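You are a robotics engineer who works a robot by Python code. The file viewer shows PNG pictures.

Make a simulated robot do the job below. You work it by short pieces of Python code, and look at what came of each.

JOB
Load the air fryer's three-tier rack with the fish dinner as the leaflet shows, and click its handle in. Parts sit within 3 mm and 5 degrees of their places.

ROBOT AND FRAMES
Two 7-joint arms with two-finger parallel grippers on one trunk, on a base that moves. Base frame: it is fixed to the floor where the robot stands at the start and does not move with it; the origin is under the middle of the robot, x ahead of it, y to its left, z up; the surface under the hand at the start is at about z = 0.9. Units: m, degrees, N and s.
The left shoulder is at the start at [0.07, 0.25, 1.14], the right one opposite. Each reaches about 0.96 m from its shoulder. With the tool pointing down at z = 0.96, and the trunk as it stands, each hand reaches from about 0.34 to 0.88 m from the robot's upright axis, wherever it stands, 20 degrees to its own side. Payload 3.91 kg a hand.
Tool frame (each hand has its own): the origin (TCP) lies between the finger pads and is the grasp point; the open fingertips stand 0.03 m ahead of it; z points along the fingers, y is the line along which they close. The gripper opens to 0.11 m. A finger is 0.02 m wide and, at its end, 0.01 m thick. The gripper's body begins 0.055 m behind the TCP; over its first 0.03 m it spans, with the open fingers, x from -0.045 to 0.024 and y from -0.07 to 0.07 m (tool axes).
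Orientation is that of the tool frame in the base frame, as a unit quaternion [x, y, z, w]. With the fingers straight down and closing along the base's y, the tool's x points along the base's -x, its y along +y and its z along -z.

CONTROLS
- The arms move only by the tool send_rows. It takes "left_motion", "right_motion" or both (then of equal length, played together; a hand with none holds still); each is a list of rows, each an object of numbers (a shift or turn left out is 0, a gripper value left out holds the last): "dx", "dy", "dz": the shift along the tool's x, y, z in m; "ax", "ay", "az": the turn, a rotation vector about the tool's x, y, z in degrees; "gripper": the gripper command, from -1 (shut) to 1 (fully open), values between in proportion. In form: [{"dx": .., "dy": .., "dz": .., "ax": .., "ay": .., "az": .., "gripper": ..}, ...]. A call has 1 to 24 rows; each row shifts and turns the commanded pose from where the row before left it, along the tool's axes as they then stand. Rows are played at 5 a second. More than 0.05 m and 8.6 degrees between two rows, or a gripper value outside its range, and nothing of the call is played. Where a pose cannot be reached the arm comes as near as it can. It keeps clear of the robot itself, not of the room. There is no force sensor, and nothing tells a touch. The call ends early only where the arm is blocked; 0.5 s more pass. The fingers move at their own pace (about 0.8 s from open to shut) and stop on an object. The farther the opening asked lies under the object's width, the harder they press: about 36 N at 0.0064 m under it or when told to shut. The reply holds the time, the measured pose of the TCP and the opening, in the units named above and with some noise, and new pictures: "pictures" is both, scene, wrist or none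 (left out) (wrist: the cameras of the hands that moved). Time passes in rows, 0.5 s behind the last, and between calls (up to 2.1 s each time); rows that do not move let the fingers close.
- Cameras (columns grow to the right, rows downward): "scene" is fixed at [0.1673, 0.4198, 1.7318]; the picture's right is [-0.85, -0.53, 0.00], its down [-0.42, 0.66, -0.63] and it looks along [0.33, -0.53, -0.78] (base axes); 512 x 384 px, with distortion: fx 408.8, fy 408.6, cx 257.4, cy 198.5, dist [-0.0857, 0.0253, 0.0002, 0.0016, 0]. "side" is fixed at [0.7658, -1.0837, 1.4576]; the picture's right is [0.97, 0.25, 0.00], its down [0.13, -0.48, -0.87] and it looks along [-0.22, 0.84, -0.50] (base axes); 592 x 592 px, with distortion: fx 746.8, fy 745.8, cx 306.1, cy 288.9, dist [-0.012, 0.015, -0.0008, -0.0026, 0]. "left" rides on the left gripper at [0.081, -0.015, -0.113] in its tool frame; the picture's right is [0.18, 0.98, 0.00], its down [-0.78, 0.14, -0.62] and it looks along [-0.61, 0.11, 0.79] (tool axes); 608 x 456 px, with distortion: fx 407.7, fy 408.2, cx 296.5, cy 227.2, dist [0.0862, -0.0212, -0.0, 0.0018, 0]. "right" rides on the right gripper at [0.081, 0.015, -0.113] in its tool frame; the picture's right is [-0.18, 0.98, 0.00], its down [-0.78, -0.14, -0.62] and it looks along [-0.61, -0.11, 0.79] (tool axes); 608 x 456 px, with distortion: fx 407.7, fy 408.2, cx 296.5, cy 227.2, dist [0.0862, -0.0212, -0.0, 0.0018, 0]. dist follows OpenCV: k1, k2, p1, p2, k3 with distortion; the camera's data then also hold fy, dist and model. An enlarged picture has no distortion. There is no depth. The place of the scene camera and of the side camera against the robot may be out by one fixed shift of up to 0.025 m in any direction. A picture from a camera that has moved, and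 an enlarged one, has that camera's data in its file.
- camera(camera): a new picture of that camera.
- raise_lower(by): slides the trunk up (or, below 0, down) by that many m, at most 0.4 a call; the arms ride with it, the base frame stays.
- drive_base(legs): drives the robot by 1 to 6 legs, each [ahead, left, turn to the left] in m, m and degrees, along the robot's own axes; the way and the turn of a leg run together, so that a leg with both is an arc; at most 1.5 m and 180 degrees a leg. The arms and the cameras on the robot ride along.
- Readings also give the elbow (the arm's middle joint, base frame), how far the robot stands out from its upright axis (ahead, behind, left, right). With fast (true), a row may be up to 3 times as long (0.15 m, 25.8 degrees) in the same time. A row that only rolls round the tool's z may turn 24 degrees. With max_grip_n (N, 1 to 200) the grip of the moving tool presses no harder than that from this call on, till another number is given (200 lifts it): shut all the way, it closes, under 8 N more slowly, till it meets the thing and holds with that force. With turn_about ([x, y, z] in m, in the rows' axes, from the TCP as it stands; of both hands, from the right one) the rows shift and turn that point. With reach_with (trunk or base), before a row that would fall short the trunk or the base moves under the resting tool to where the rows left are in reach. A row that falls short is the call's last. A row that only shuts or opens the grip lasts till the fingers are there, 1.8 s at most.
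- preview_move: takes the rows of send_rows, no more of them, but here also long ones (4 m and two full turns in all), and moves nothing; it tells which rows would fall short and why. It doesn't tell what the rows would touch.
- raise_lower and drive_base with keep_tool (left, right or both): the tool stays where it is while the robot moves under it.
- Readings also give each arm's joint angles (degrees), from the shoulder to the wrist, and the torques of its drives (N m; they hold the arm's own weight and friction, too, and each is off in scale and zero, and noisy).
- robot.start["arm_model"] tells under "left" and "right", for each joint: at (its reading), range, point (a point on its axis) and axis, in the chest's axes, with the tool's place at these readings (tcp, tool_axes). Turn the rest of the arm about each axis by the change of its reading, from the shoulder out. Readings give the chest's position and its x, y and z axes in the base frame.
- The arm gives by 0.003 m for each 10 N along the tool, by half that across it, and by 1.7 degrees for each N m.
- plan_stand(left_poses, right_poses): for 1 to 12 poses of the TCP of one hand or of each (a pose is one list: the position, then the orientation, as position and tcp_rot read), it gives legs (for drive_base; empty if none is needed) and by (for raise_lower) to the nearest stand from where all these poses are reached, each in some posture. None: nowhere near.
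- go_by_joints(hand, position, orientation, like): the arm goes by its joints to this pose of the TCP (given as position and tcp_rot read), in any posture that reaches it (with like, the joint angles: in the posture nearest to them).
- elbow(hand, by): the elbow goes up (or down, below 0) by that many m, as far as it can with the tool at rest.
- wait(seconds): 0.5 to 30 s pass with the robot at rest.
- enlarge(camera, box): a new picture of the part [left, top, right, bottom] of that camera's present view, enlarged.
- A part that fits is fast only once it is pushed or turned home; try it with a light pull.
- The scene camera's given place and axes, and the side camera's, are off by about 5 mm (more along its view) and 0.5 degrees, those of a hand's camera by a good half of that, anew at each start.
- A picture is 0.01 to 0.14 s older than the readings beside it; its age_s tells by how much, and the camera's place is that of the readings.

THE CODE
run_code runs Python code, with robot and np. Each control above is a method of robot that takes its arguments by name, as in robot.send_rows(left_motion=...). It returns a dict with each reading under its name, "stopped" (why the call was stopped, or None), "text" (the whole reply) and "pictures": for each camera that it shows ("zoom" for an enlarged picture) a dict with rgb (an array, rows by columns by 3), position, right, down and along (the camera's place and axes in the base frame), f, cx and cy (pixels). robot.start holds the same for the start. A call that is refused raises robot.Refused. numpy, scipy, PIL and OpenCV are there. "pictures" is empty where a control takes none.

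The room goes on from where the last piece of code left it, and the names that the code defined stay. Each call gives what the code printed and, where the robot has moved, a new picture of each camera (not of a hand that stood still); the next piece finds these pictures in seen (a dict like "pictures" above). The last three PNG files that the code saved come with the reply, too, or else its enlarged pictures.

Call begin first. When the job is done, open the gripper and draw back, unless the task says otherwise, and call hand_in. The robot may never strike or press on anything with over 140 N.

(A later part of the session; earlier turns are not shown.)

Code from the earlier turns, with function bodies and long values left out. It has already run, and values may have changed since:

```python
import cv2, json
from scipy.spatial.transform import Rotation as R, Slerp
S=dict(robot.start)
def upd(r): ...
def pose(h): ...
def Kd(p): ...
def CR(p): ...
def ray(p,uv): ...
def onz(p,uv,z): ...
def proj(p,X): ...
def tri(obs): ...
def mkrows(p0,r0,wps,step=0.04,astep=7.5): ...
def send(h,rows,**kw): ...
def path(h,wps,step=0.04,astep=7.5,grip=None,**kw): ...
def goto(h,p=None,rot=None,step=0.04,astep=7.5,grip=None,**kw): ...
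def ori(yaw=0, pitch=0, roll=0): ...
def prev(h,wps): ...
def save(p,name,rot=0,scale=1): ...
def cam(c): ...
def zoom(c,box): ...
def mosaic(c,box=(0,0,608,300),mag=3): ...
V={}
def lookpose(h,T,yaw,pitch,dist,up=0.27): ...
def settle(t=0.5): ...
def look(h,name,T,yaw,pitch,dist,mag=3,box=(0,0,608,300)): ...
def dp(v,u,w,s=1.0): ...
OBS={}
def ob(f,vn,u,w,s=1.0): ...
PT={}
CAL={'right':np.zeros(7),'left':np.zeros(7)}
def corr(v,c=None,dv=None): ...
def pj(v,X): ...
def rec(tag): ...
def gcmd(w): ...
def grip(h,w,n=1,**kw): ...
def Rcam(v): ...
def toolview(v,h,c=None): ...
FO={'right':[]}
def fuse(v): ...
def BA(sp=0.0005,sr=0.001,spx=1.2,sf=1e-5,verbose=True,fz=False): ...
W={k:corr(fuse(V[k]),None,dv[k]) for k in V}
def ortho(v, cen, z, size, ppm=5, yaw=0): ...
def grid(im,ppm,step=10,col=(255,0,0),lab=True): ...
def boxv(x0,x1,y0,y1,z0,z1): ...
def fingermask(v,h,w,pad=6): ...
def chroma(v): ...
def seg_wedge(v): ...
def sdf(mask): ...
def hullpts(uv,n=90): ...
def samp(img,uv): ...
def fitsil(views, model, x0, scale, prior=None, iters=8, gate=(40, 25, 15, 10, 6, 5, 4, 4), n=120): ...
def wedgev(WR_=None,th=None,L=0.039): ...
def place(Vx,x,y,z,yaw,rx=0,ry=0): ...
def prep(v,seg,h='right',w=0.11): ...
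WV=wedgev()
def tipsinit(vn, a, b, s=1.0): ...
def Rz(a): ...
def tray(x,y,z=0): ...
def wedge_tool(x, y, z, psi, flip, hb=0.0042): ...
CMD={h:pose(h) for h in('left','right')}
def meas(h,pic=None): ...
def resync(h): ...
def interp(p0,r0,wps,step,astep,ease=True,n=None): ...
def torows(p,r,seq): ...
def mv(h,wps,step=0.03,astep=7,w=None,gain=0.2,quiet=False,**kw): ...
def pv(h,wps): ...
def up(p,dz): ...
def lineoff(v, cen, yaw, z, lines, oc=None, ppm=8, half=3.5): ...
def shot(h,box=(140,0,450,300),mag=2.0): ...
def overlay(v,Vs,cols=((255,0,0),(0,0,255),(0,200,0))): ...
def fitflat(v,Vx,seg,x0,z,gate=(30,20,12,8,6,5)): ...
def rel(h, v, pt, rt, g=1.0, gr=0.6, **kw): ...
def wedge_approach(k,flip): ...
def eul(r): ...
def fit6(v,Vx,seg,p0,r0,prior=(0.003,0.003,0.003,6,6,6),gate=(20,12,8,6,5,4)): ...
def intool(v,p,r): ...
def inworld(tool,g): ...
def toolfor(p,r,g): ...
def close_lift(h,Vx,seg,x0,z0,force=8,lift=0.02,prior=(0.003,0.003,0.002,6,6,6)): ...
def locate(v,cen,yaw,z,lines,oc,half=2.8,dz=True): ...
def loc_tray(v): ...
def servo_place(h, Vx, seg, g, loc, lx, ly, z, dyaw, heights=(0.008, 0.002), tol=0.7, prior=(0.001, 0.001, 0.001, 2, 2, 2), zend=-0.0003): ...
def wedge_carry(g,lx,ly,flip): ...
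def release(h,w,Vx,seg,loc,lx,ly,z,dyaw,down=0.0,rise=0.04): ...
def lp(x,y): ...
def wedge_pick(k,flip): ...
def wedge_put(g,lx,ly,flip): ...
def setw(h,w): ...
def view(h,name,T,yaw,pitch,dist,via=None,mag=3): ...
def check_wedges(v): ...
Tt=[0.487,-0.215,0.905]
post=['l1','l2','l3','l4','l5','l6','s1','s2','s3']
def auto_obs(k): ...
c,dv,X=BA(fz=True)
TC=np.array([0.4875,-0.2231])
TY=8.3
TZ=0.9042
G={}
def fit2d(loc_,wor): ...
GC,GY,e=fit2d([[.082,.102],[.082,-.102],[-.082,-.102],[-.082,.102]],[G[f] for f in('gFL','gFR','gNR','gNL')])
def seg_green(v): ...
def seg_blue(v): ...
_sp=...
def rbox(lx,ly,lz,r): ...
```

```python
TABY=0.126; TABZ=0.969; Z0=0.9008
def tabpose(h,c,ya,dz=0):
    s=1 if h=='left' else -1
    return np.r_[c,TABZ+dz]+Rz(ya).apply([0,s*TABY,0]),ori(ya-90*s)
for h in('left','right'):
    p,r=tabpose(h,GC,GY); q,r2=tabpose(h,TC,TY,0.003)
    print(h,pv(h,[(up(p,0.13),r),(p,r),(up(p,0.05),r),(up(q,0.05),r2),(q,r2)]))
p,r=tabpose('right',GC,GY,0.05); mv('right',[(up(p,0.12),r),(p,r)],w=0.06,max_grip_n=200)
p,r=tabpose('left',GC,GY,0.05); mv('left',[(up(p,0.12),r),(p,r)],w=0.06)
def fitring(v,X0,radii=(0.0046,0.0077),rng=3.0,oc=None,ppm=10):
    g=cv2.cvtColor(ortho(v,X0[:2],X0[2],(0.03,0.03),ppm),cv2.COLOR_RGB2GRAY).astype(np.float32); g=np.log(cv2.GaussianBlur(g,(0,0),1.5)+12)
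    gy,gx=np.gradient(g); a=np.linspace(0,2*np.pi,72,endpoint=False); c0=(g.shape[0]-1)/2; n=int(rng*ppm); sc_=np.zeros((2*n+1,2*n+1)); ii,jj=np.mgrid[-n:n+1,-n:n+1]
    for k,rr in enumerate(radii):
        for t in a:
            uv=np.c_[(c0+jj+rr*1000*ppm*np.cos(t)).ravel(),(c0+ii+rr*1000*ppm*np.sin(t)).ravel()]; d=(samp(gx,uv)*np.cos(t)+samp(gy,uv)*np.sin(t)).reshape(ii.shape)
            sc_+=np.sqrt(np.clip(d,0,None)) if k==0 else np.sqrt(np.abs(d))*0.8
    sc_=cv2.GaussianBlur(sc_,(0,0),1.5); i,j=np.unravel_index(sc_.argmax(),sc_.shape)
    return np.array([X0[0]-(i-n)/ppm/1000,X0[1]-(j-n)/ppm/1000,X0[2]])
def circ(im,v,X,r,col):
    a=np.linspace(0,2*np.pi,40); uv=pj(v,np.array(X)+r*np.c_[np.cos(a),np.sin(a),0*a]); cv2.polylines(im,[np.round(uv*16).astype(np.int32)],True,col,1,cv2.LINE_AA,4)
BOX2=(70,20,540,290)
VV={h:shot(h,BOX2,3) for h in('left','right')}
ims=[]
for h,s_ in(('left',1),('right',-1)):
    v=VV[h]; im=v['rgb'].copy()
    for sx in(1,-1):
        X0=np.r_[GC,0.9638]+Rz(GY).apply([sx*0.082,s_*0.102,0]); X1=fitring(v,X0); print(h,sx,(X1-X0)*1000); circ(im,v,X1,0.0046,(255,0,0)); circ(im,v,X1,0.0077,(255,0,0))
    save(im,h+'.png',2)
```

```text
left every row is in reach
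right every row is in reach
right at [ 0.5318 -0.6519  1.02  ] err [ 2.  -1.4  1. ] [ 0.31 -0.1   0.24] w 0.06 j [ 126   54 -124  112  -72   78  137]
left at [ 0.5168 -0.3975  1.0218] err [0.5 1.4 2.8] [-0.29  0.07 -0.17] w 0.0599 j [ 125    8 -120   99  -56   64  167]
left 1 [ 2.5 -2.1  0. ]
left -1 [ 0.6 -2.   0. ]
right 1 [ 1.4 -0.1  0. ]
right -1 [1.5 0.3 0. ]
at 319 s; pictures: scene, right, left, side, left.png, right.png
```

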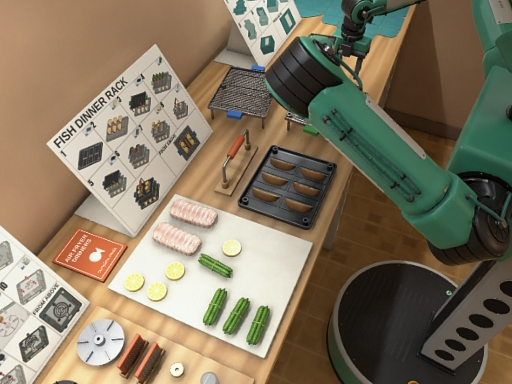

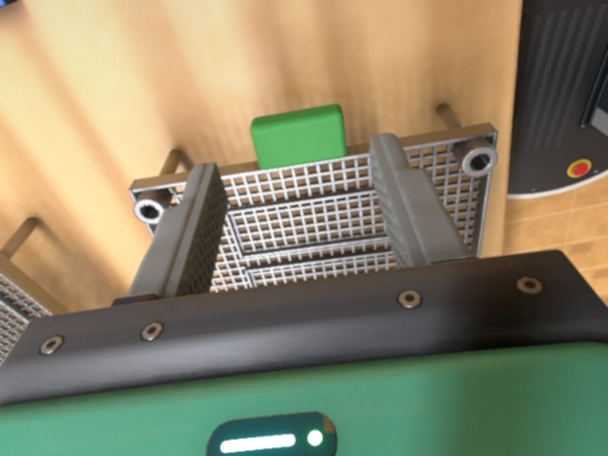

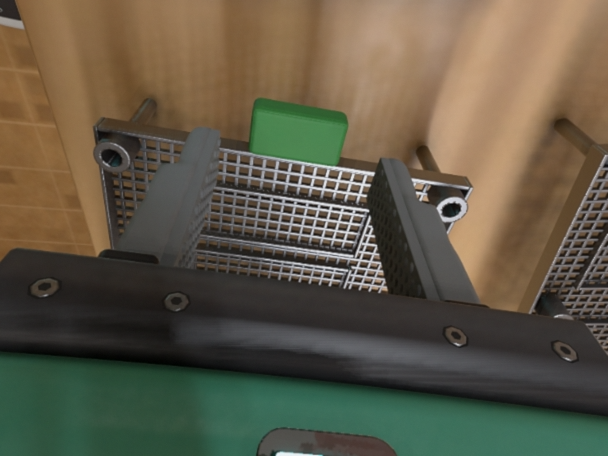

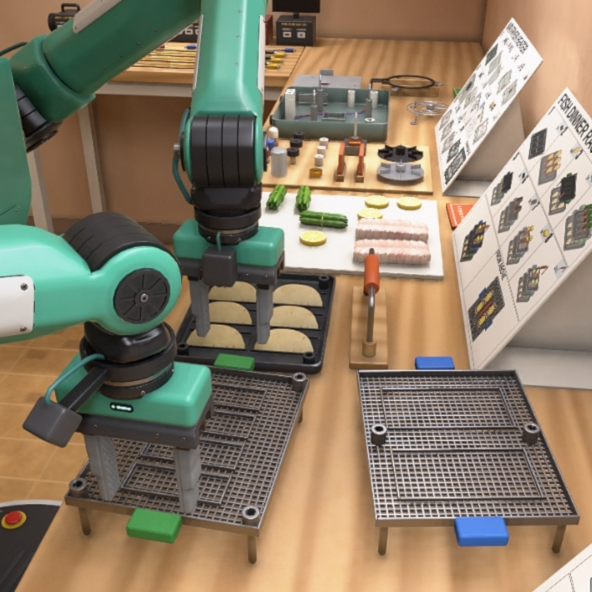

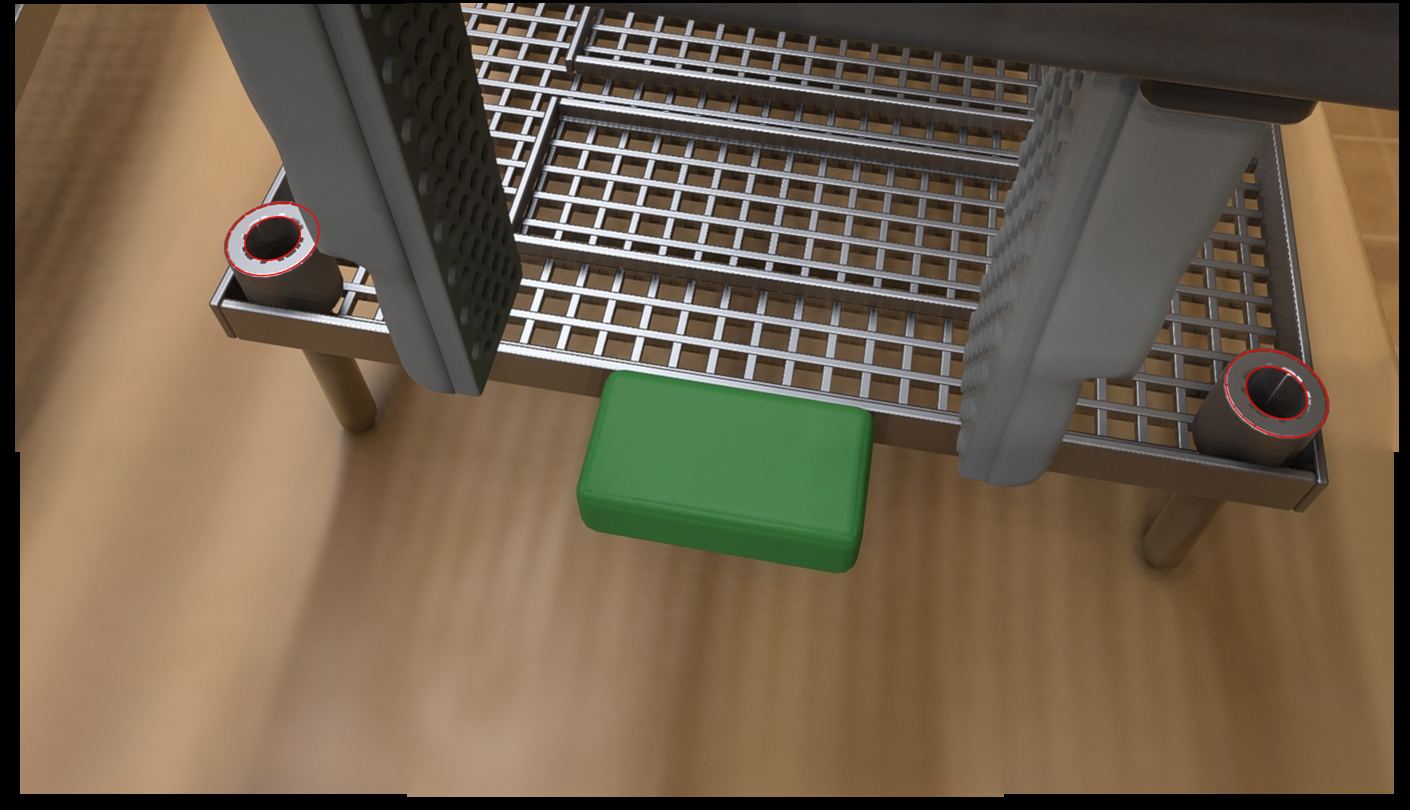

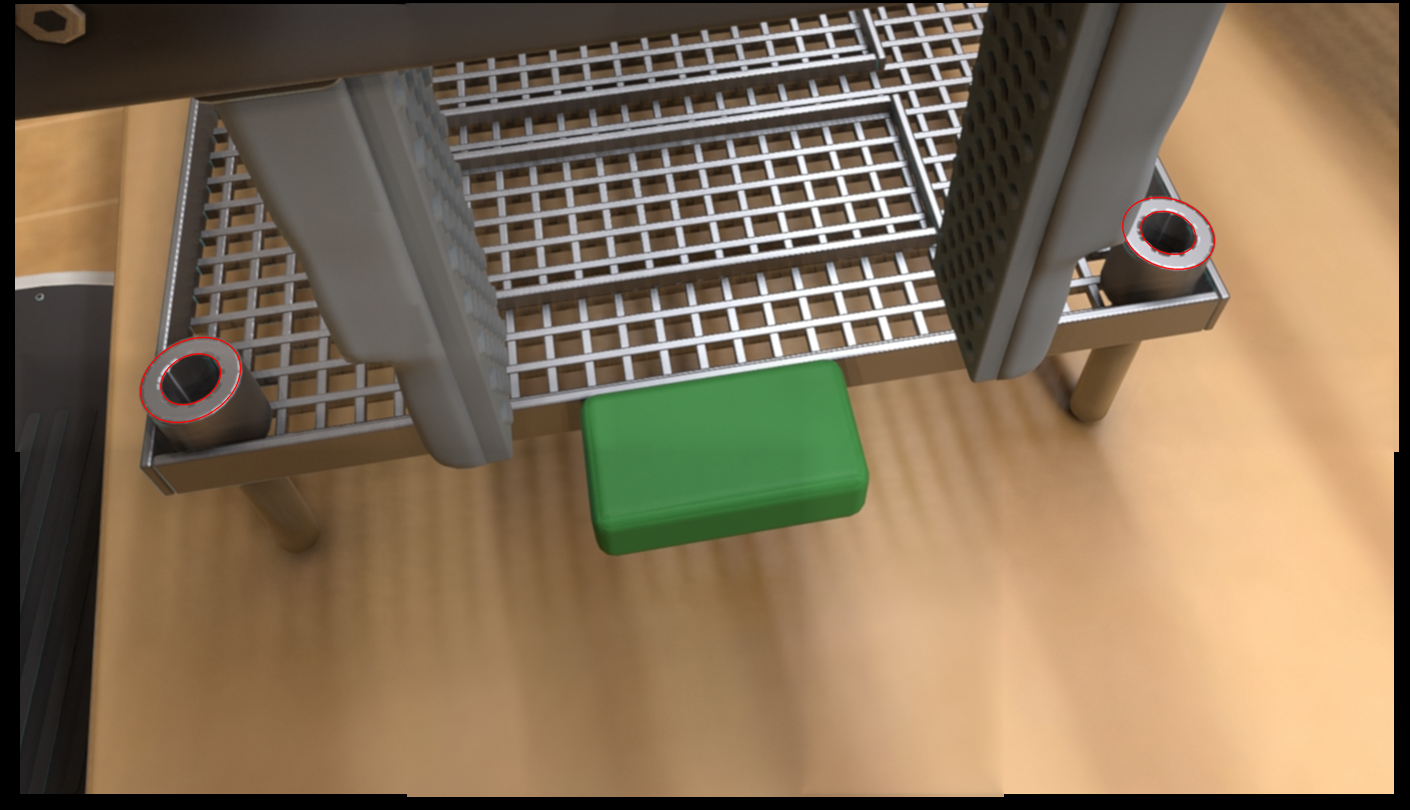

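```python
def ringpair(v,c,ya,z,s_,lx=0.082,ly=0.102,rng=3.0,solve_z=True):
    X=[fitring(v,np.r_[c,z]+Rz(ya).apply([sx*lx,s_*ly,0]),rng=rng) for sx in(1,-1)]
    o=np.array(v['position']); k=2*lx/np.linalg.norm(X[0]-X[1]); 
    X2=[o+(x-o)*k for x in X] if solve_z else X
    d=X2[0]-X2[1]; ya2=np.degrees(np.arctan2(d[1],d[0])); m=(X2[0]+X2[1])/2
    return m,ya2,X,(o[2]+(z-o[2])*k-z)
SG={'left':1,'right':-1}
for h in SG:
    v=VV[h]; m,ya,X,dz=ringpair(v,GC,GY,0.9638,SG[h]); print(h,m,ya,dz)
    pt=m+Rz(ya).apply([0,SG[h]*(TABY-0.102),TABZ-0.9638]); rel(h,v,pt,ori(ya-90*SG[h]),step=0.01)
VV={h:shot(h,BOX2,3) for h in SG}
for h in SG:
    v=VV[h]; m,ya,X,dz=ringpair(v,GC,GY,0.9638,SG[h]); pt=m+Rz(ya).apply([0,SG[h]*(TABY-0.102),TABZ-0.9638]); print(h,m,ya,dz,'tool off',(v['tool'][0]-pt)*1000)
    im=v['rgb'].copy()
    for X1 in X: circ(im,v,X1,0.0046,(255,0,0)); circ(im,v,X1,0.0077,(255,0,0))
    save(im,h+'.png',2)
```

```text
left [ 0.5189 -0.4237  0.9657] 3.0293707101272367 0.0019261256570785035
left at [ 0.5176 -0.4014  0.9695] err [-0.  -1.7 -1.5] [ 0.01 -0.18 -0.12] w 0.0599 j [ 121    5 -123   99  -60   59  169]
right [ 0.53   -0.6264  0.9637] 2.9615841236036893 -0.00012602984141285578
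right at [ 0.5271 -0.6505  0.9677] err [-4.1 -0.2 -1.2] [-0.04 -0.23 -0.08] w 0.06 j [ 120   54 -125  114  -78   74  140]
left [ 0.5189 -0.4244  0.9651] 3.1673118621508323 0.0013422294563928405 tool off [-0.1752 -0.4878 -1.2703]
right [ 0.5287 -0.6271  0.9639] 2.9928478377982026 6.145772533860949e-05 tool off [-1.7902 -0.4052 -0.9008]
at 324 s; pictures: scene, right, left, side, left.png, right.png
```

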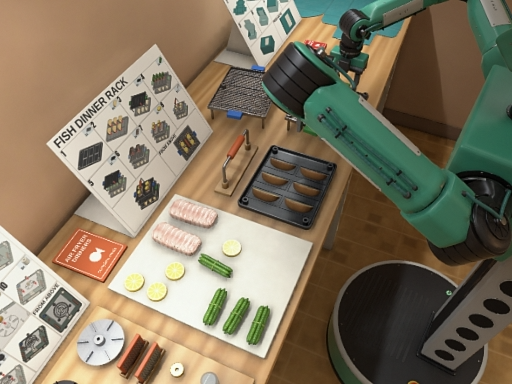

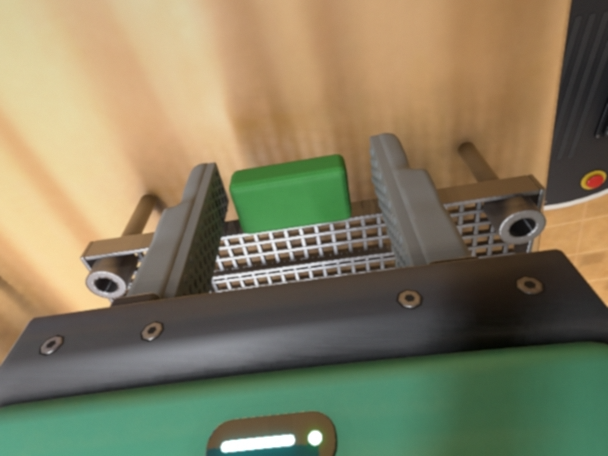

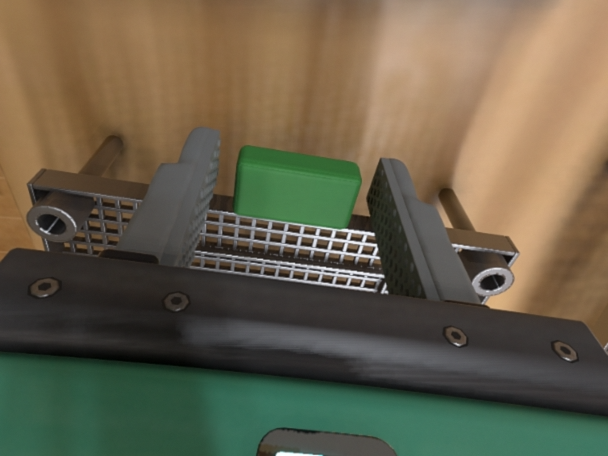

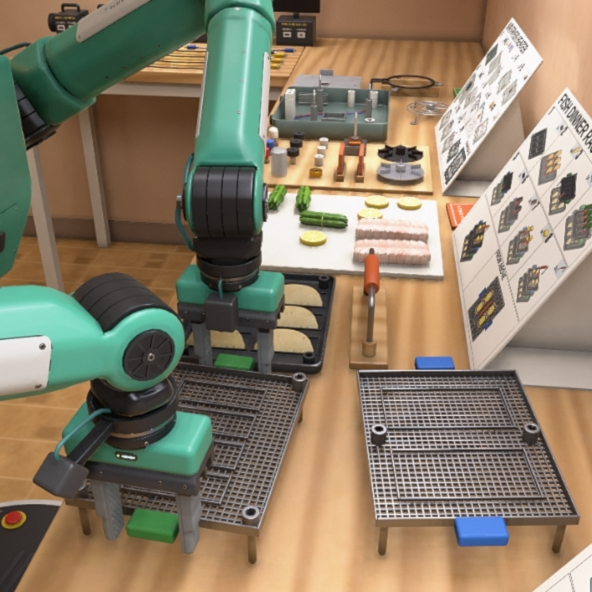

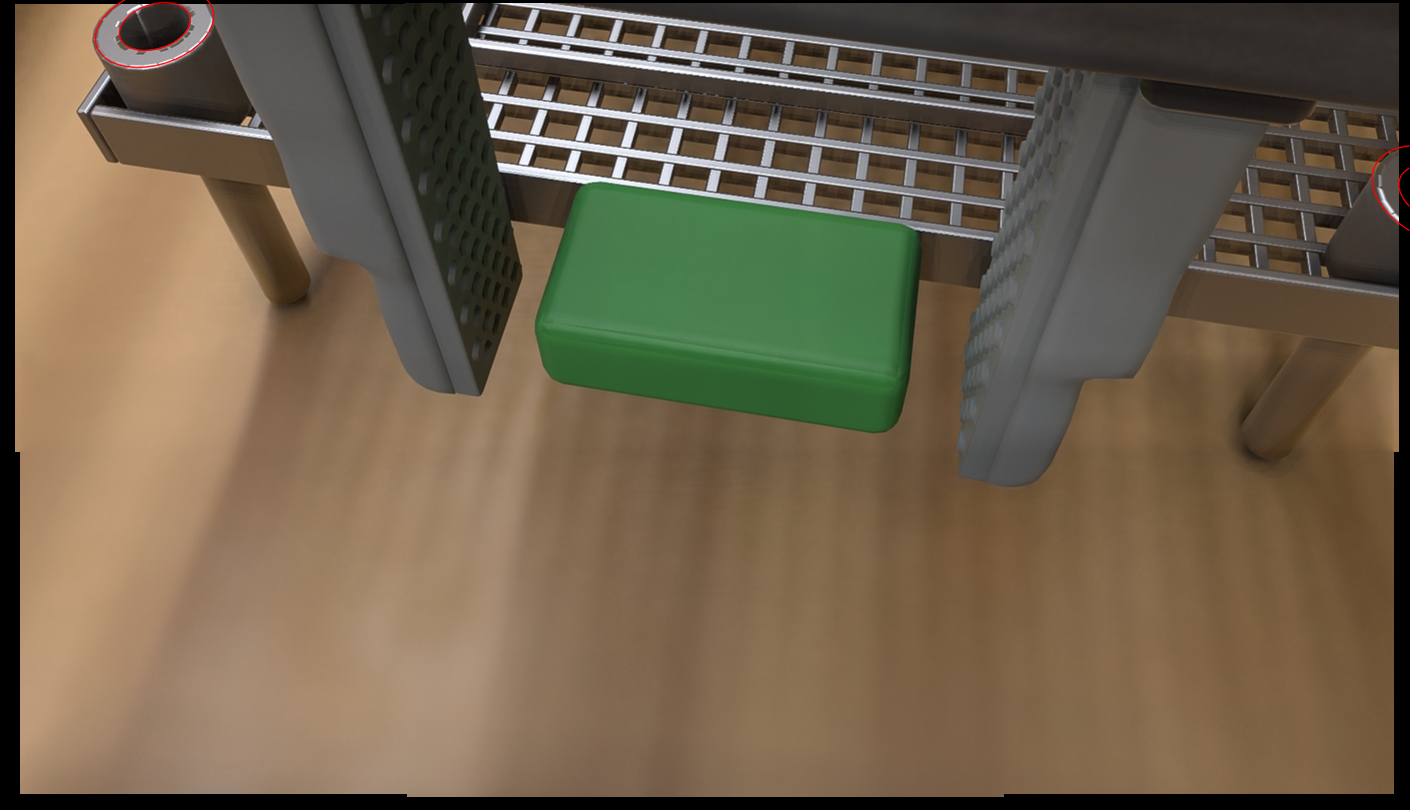

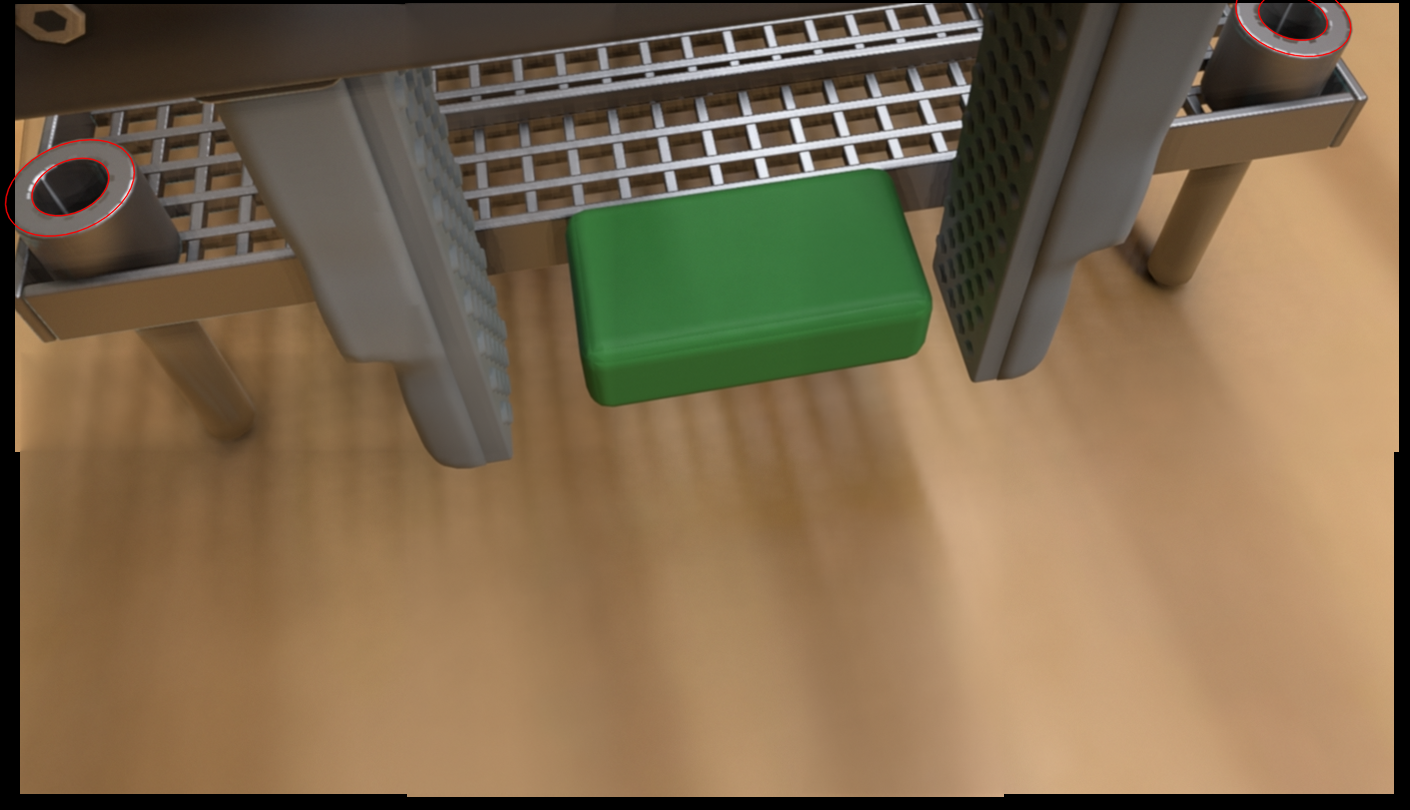

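```python
mv('right',(CMD['right'][0]+[0.0013,0,0],None),gain=0,quiet=True)
def send2(rl,rr,**kw):
    for i in range(0,len(rl),24):
        r=upd(robot.send_rows(left_motion=rl[i:i+24],right_motion=rr[i:i+24],**kw))
        if r.get('stopped'): print(r['text']); raise RuntimeError('stopped')
    return r
def grip2(w,**kw):
    send2([dict(gripper=gcmd(w))],[dict(gripper=gcmd(w))],**kw); settle(); print('widths',S['left_gripper_width'],S['right_gripper_width'])
def mv2(wps,step=0.012,astep=2,quiet=False):
    # wps: (shift xyz, turn about z in deg) of the pair, counted from now, about the mid point
    mid=(CMD['left'][0]+CMD['right'][0])/2; I=R.identity()
    seq=interp(mid,I,[(mid+np.array(d,float),Rz(a)) for d,a in wps],step,astep); rows={}
    for h in SG:
        p0,r0=CMD[h]; sq=[(p+r.apply(p0-mid),r*r0) for p,r in seq]; rows[h]=torows(p0,r0,sq); CMD[h]=sq[-1]
    send2(rows['left'],rows['right'])
    for h in SG:
        p,rr=meas(h)
        if not quiet: print(h,p,'err',np.round((p-CMD[h][0])*1000,1),np.round(np.degrees((rr*CMD[h][1].inv()).as_rotvec()),2),S[h+'_gripper_width'],np.round(S[h+'_joint angles']).astype(int))
def nudge2(d):
    rows={}
    for h in SG:
        p0,r0=CMD[h]; dd,a=d[h]; CMD[h]=(p0+np.array(dd),Rz(a)*r0); n=max(1,int(np.ceil(max(np.linalg.norm(d[k][0]) for k in SG)/0.003)))
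        rows[h]=torows(p0,r0,[(p0+np.array(dd)*(i+1)/n,Rz(a*(i+1)/n)*r0) for i in range(n)])
    send2(rows['left'],rows['right'])
grip2(0,max_grip_n=20)
BOX3={'left':(10,60,540,310),'right':(70,60,565,310)}
VV={h:shot(h,BOX3[h],3) for h in SG}
GR={}
for h in SG:
    v=VV[h]; m,ya,X,dz=ringpair(v,GC,GY,0.9638,SG[h]); print(h,m,ya,dz)
    cen=m-Rz(ya).apply([0,SG[h]*0.102,0.063]); GR[h]=intool(v,cen,Rz(ya)); print('tier origin (leg tips) in tool',GR[h][0])
def legv(sx,sy): return np.vstack([0.004*_sp+[sx*0.082,sy*0.102,0.004],0.004*_sp+[sx*0.082,sy*0.102,0.030]])
def show_tier(v,h,extra=(),rings=True):
    p,r=inworld(v['tool'],GR[h]); im=overlay(v,[r.apply(legv(sx,SG[h]))+p for sx in(1,-1)],cols=((255,0,0),))
    if rings:
        for sx in(1,-1): circ(im,v,p+r.apply([sx*0.082,SG[h]*0.102,0.063]),0.0077,(255,0,0))
    for X in extra: circ(im,v,X,0.0046,(0,255,255)); circ(im,v,X,0.0077,(0,255,255))
    return im
mv2([([0,0,0.012],0)],step=0.004)
VV={h:shot(h,BOX3[h],3) for h in SG}
for h in SG: save(show_tier(VV[h],h),h+'.png',2)
```

```text
widths 0.0437 0.0437
left [ 0.5189 -0.4245  0.9648] 2.794627246157128 0.0010224899316194636
tier origin (leg tips) in tool [-0.1252 -0.0001  0.0662]
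right [ 0.5274 -0.6263  0.9635] 2.652112697120131 -0.00034209953048980335
tier origin (leg tips) in tool [-0.1253 -0.0003  0.0675]
left [ 0.518  -0.4013  0.9803] err [ 0.4 -1.6 -2.6] [ 0.37  0.05 -0.05] 0.0437 [ 122    5 -123   99  -58   61  169]
right [ 0.5293 -0.6491  0.9801] err [-3.3  1.2 -0.7] [ 0.06 -0.07  0.08] 0.0437 [ 120   54 -124  113  -77   76  139]
at 330 s; pictures: scene, right, left, side, left.png, right.png
```

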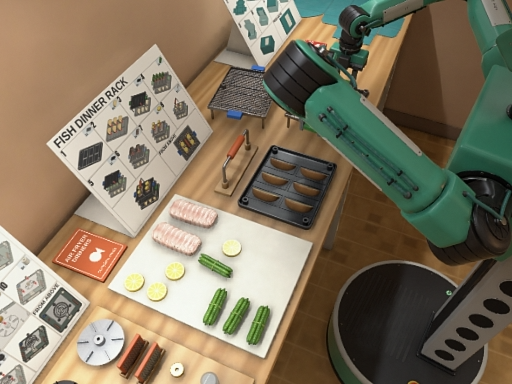

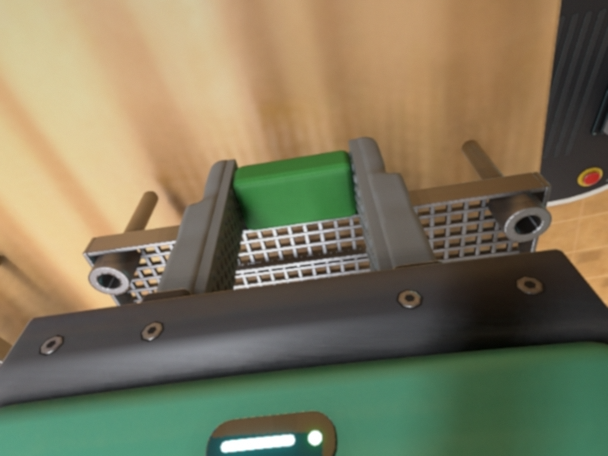

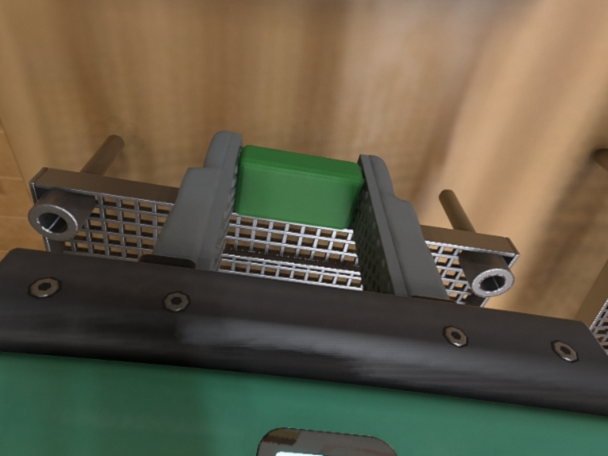

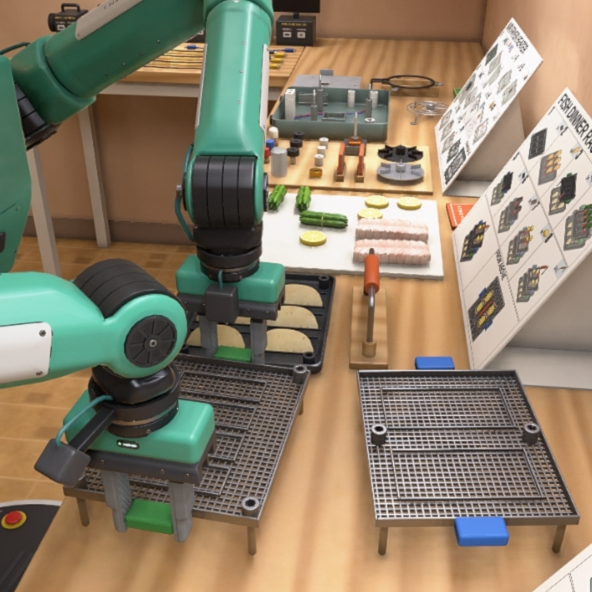

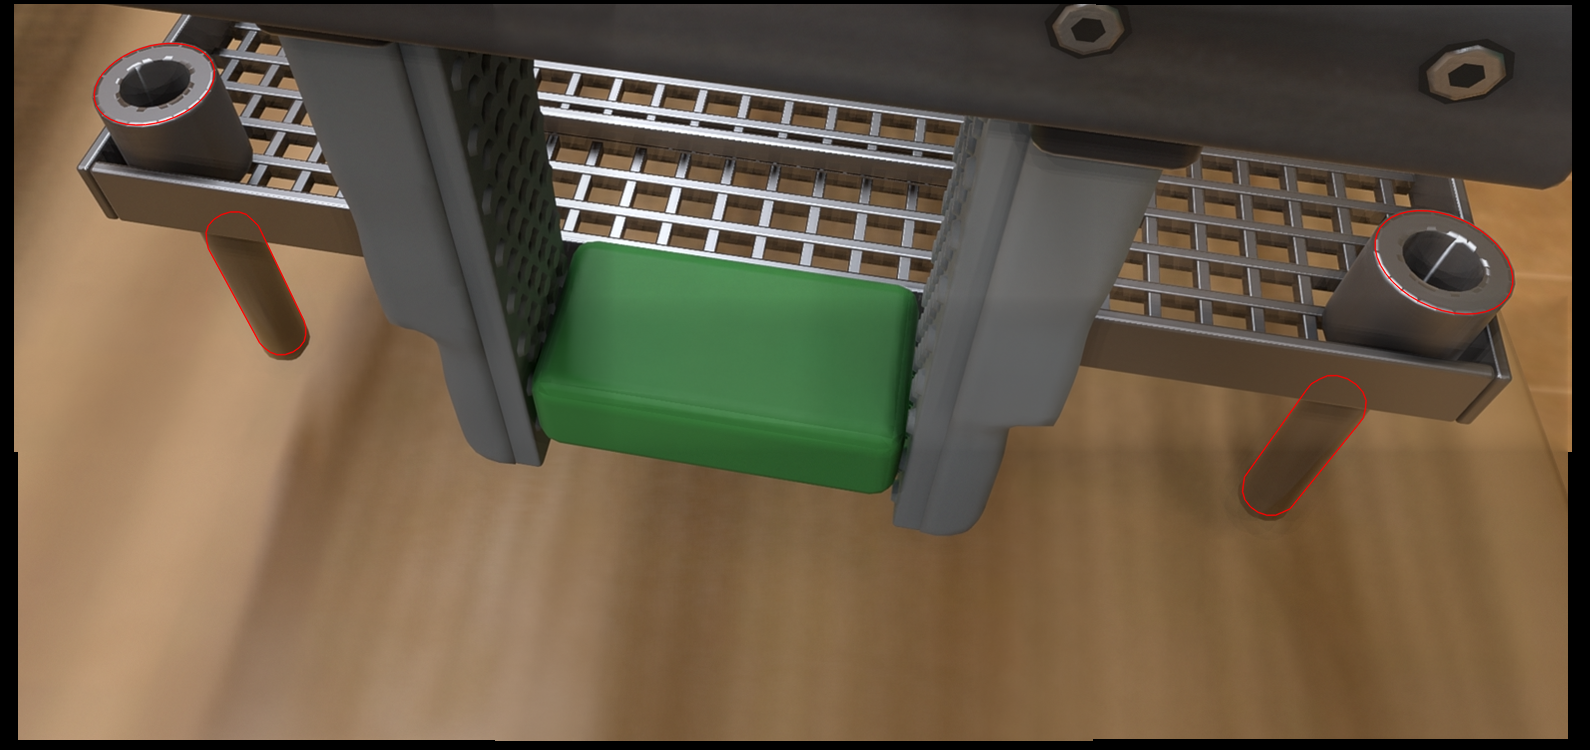

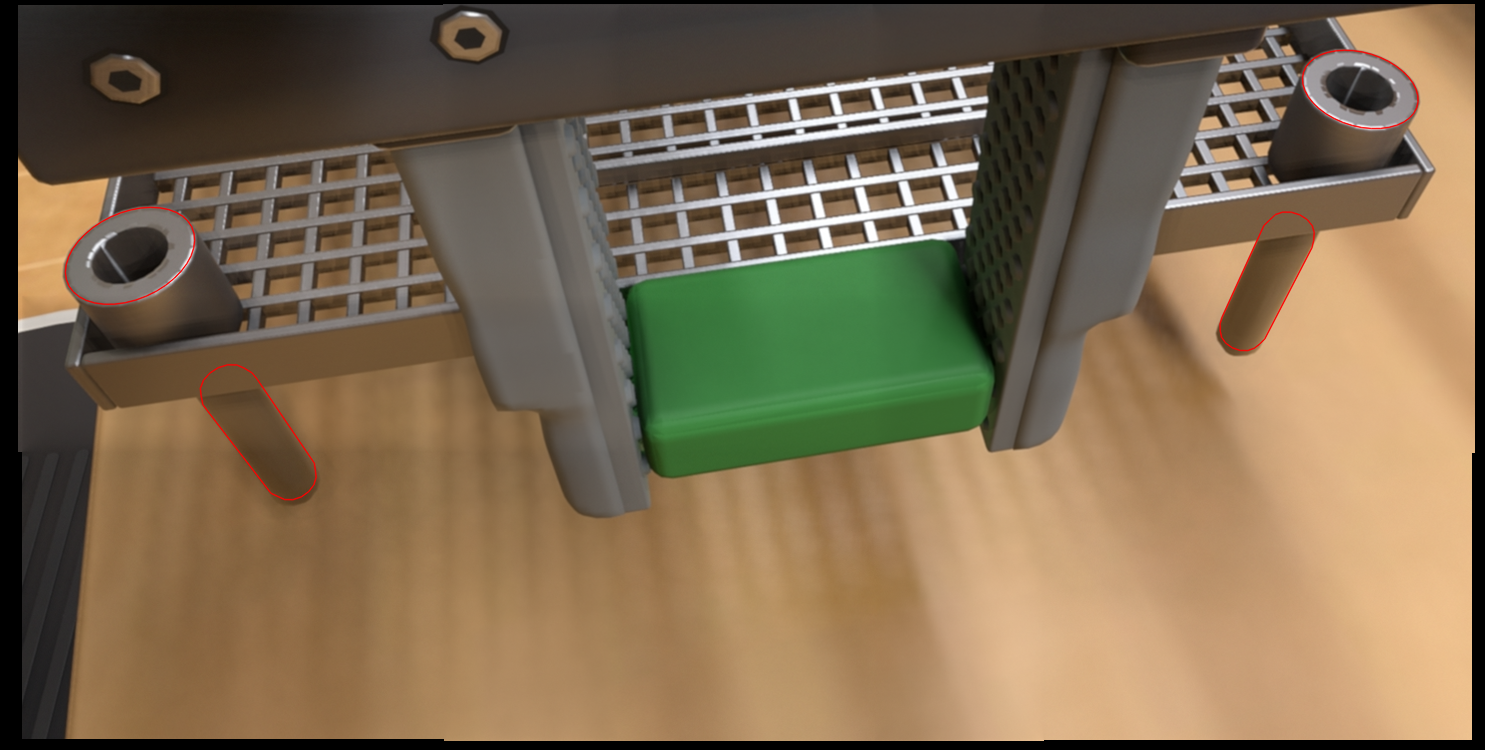

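```python
def tierpose(VV):
    o={h:inworld(VV[h]['tool'],GR[h]) for h in SG}; m={h:o[h][0]+o[h][1].apply([0,SG[h]*0.102,0]) for h in SG}
    d=m['left']-m['right']; return (m['left']+m['right'])/2,np.degrees(np.arctan2(-d[0],d[1])),m
c,ya,m=tierpose(VV); print(c,ya,m)
SZ=0.9187
d=np.r_[TC,SZ+0.013]-c; da=TY-ya
mv2([([0,0,0.036],0)],step=0.008,quiet=True)
mv2([([d[0]*0.7,d[1]*0.35,0],da*0.7),([d[0],d[1],0],da)],step=0.016)
mv2([([0,0,d[2]-0.036],0)],step=0.005)
def align(cen,yaw,sz,rng=3.5,show=True,rings=True):
    global VV
    VV={h:shot(h,BOX3[h],3) for h in SG}; out={}
    for h in SG:
        v=VV[h]; m,ya,X,dz=ringpair(v,cen,yaw,sz,SG[h],rng=rng)
        p,r=inworld(v['tool'],GR[h]); L=[p+r.apply([sx*0.082,SG[h]*0.102,0]) for sx in(1,-1)]
        # half trust the height from the socket spacing
        Xs=[x+(x-v['position'])*(0.5*dz/(sz-v['position'][2])) for x in X]
        e=[Rz(-yaw).apply(l-x)*1000 for l,x in zip(L,Xs)]; out[h]=e
        print(h,'leg-socket mm',np.round(e[0],1),np.round(e[1],1),'dz',round(dz*1000,1))
        if show: save(show_tier(v,h,X,rings),h+'.png',2)
    return out
E=align(TC,TY,SZ)
```

```text
[ 0.5237 -0.525   0.9129] 2.4592056702412872 {'left': array([ 0.5194, -0.4241,  0.9135]), 'right': array([ 0.528 , -0.6259,  0.9123])}
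left [ 0.4691 -0.0969  1.016 ] err [ 0.4  2.3 -2.9] [ 0.21 -0.13 -0.17] 0.0437 [ 132   53 -129  124  -72   75  159]
right [ 0.5065 -0.3437  1.0155] err [-2.6  3.3 -1.4] [ 0.02  0.08 -0.28] 0.0437 [ 117   15 -111  103  -66   72  161]
left [ 0.4683 -0.0978  1.    ] err [-0.4  1.4 -1.8] [ 0.28 -0.11  0.21] 0.0437 [ 131   53 -130  124  -74   73  160]
right [ 0.5065 -0.3436  0.9984] err [-2.6  3.4 -1.3] [-0.12  0.05  0.05] 0.0437 [ 116   14 -112  104  -68   71  162]
left leg-socket mm [-1.7  3.6 13.6] [-0.8  1.7 13.1] dz 2.1
right leg-socket mm [ 1.2  2.7 11.3] [ 1.3  1.5 11.7] dz 0.4
at 339 s; pictures: scene, right, left, side, left.png, right.png
```

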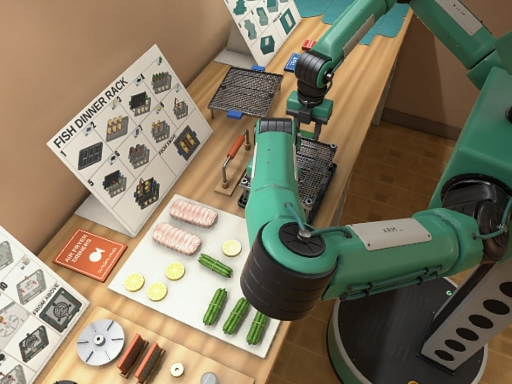

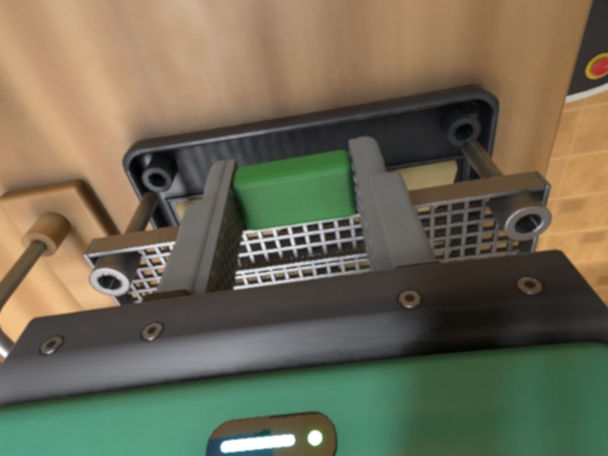

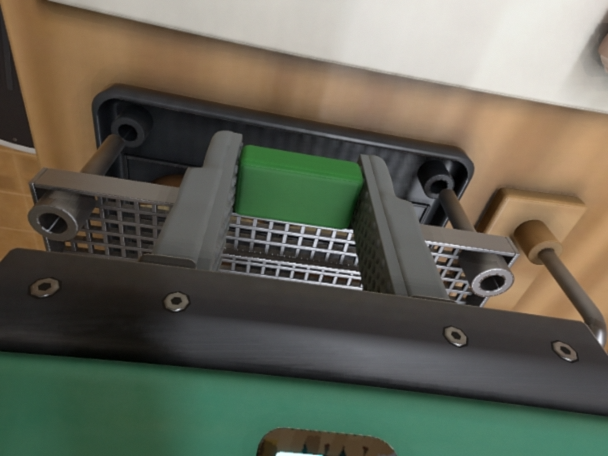

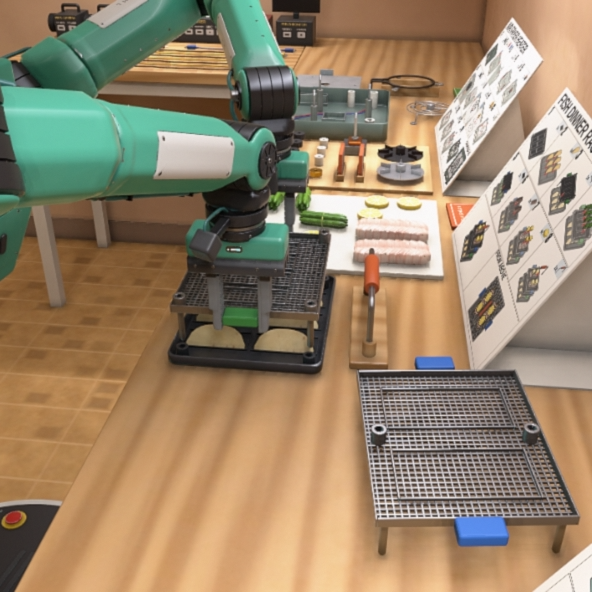

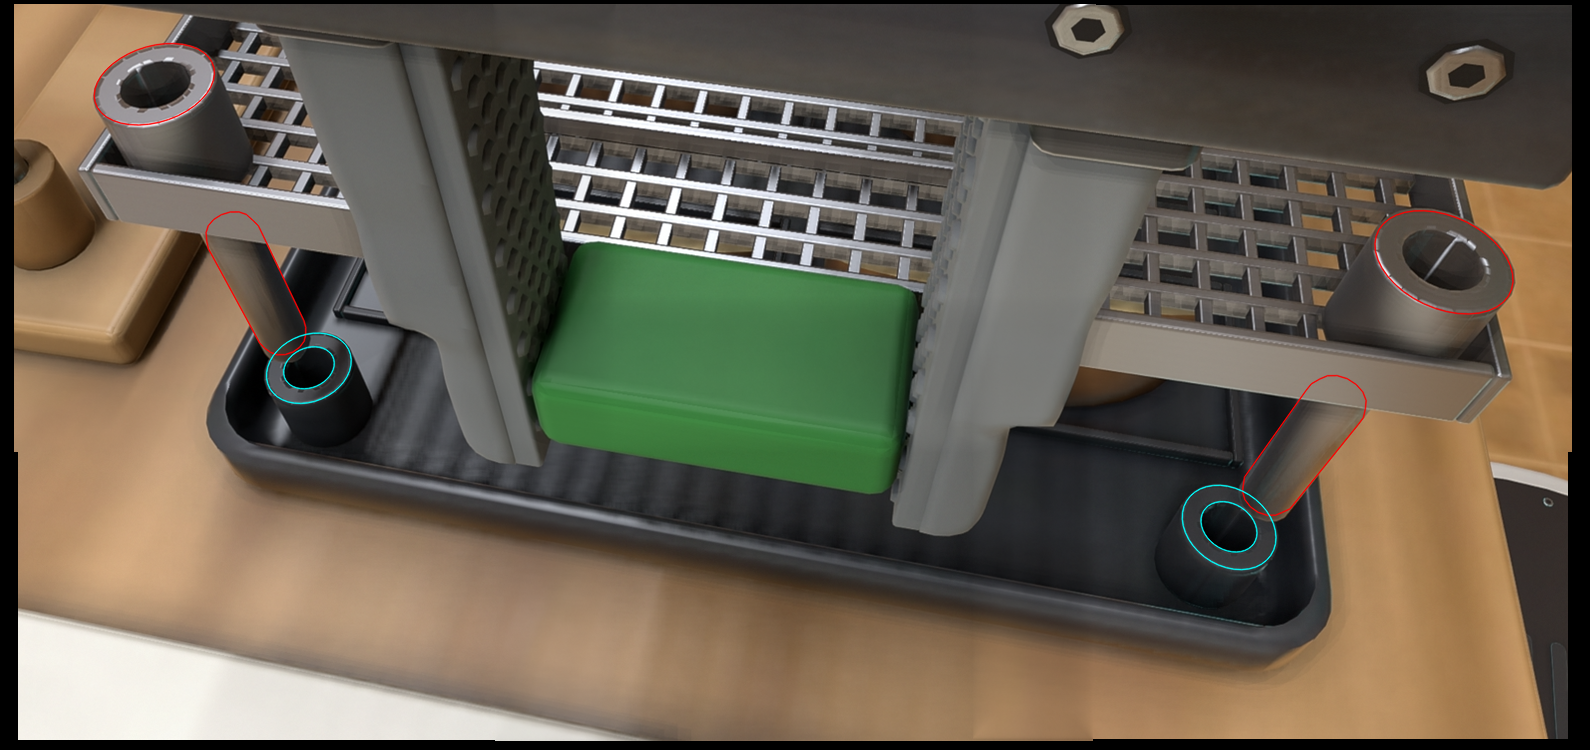

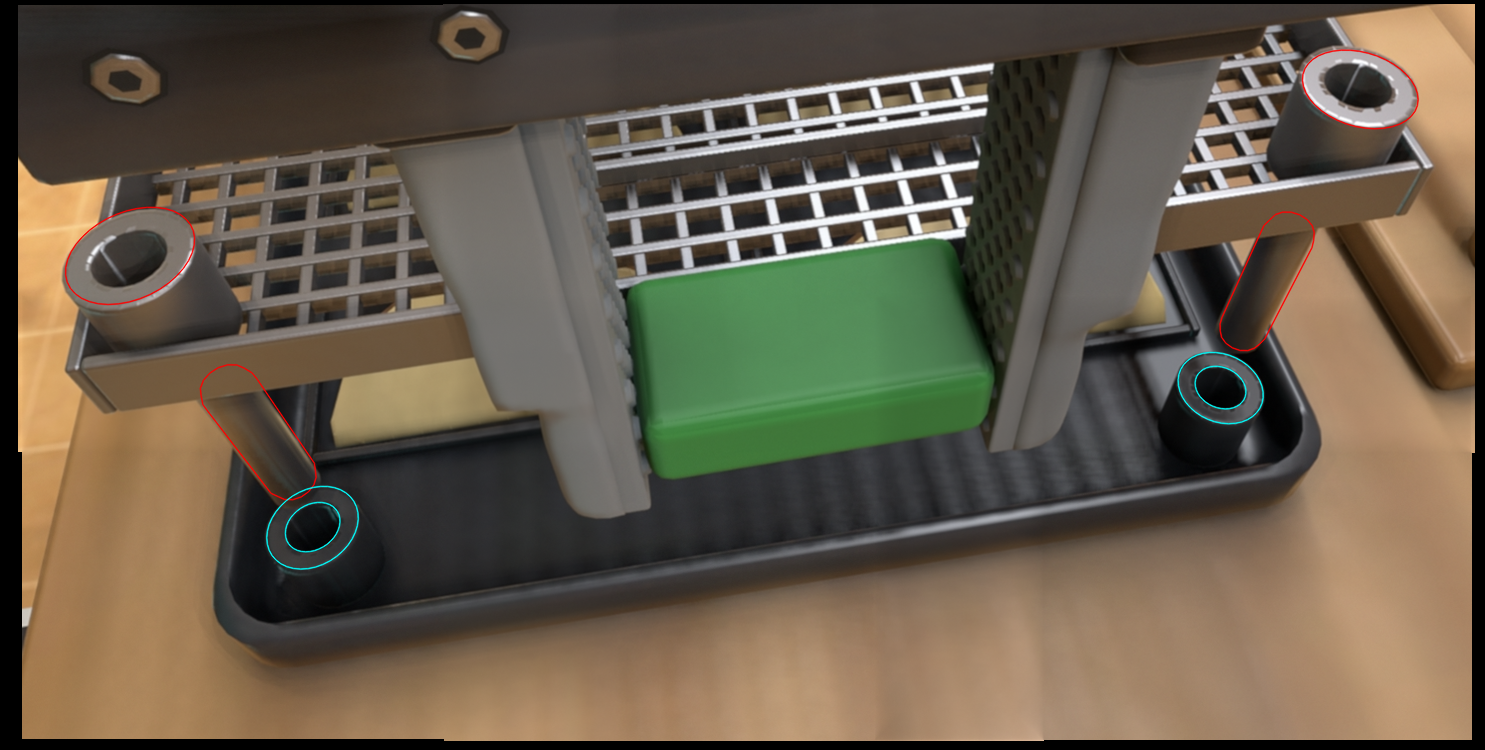

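```python
def align(cen,yaw,sz,rng=3.5,show=True,rings=True):
    global VV
    VV={h:shot(h,BOX3[h],3) for h in SG}; out={}
    for h in SG:
        v=VV[h]; m,ya,X,dz=ringpair(v,cen,yaw,sz,SG[h],rng=rng)
        p,r=inworld(v['tool'],GR[h]); L=[p+r.apply([sx*0.082,SG[h]*0.102,0]) for sx in(1,-1)]
        Xs=[x+(x-v['position'])*(dz/(sz-v['position'][2])) for x in X]
        e=[Rz(-yaw).apply(l-x)*1000 for l,x in zip(L,Xs)]; out[h]=e
        print(h,'leg-socket mm',np.round(e[0],1),np.round(e[1],1),'dz',round(dz*1000,1))
        if show: save(show_tier(v,h,X,rings),h+'.png',2)
    return out
def fix(E,yaw,dz=0,g=1.0):
    a=np.array([[sx*82,SG[h]*102] for h in SG for sx in(1,-1)],float); e=np.array([E[h][i][:2] for h in SG for i in(0,1)])
    c,ya,res=fit2d(a/1000,(a+e)/1000); print('shift',c*1000,'turn',ya)
    mv2([(Rz(yaw).apply([-c[0]*g,-c[1]*g,dz]),-ya*g)],step=0.003,quiet=True)
fix(E,TY,-0.004)
E=align(TC,TY,SZ)
```

```text
shift [0.0111 2.3962] turn 0.6312215396527686
left leg-socket mm [-0.5 -1.8  8.2] [-0.5 -1.9  7.5] dz 1.5
right leg-socket mm [-0.4 -2.2  7.5] [-0.4 -1.4  7.7] dz 0.1
at 342 s; pictures: scene, right, left, side, left.png, right.png
```

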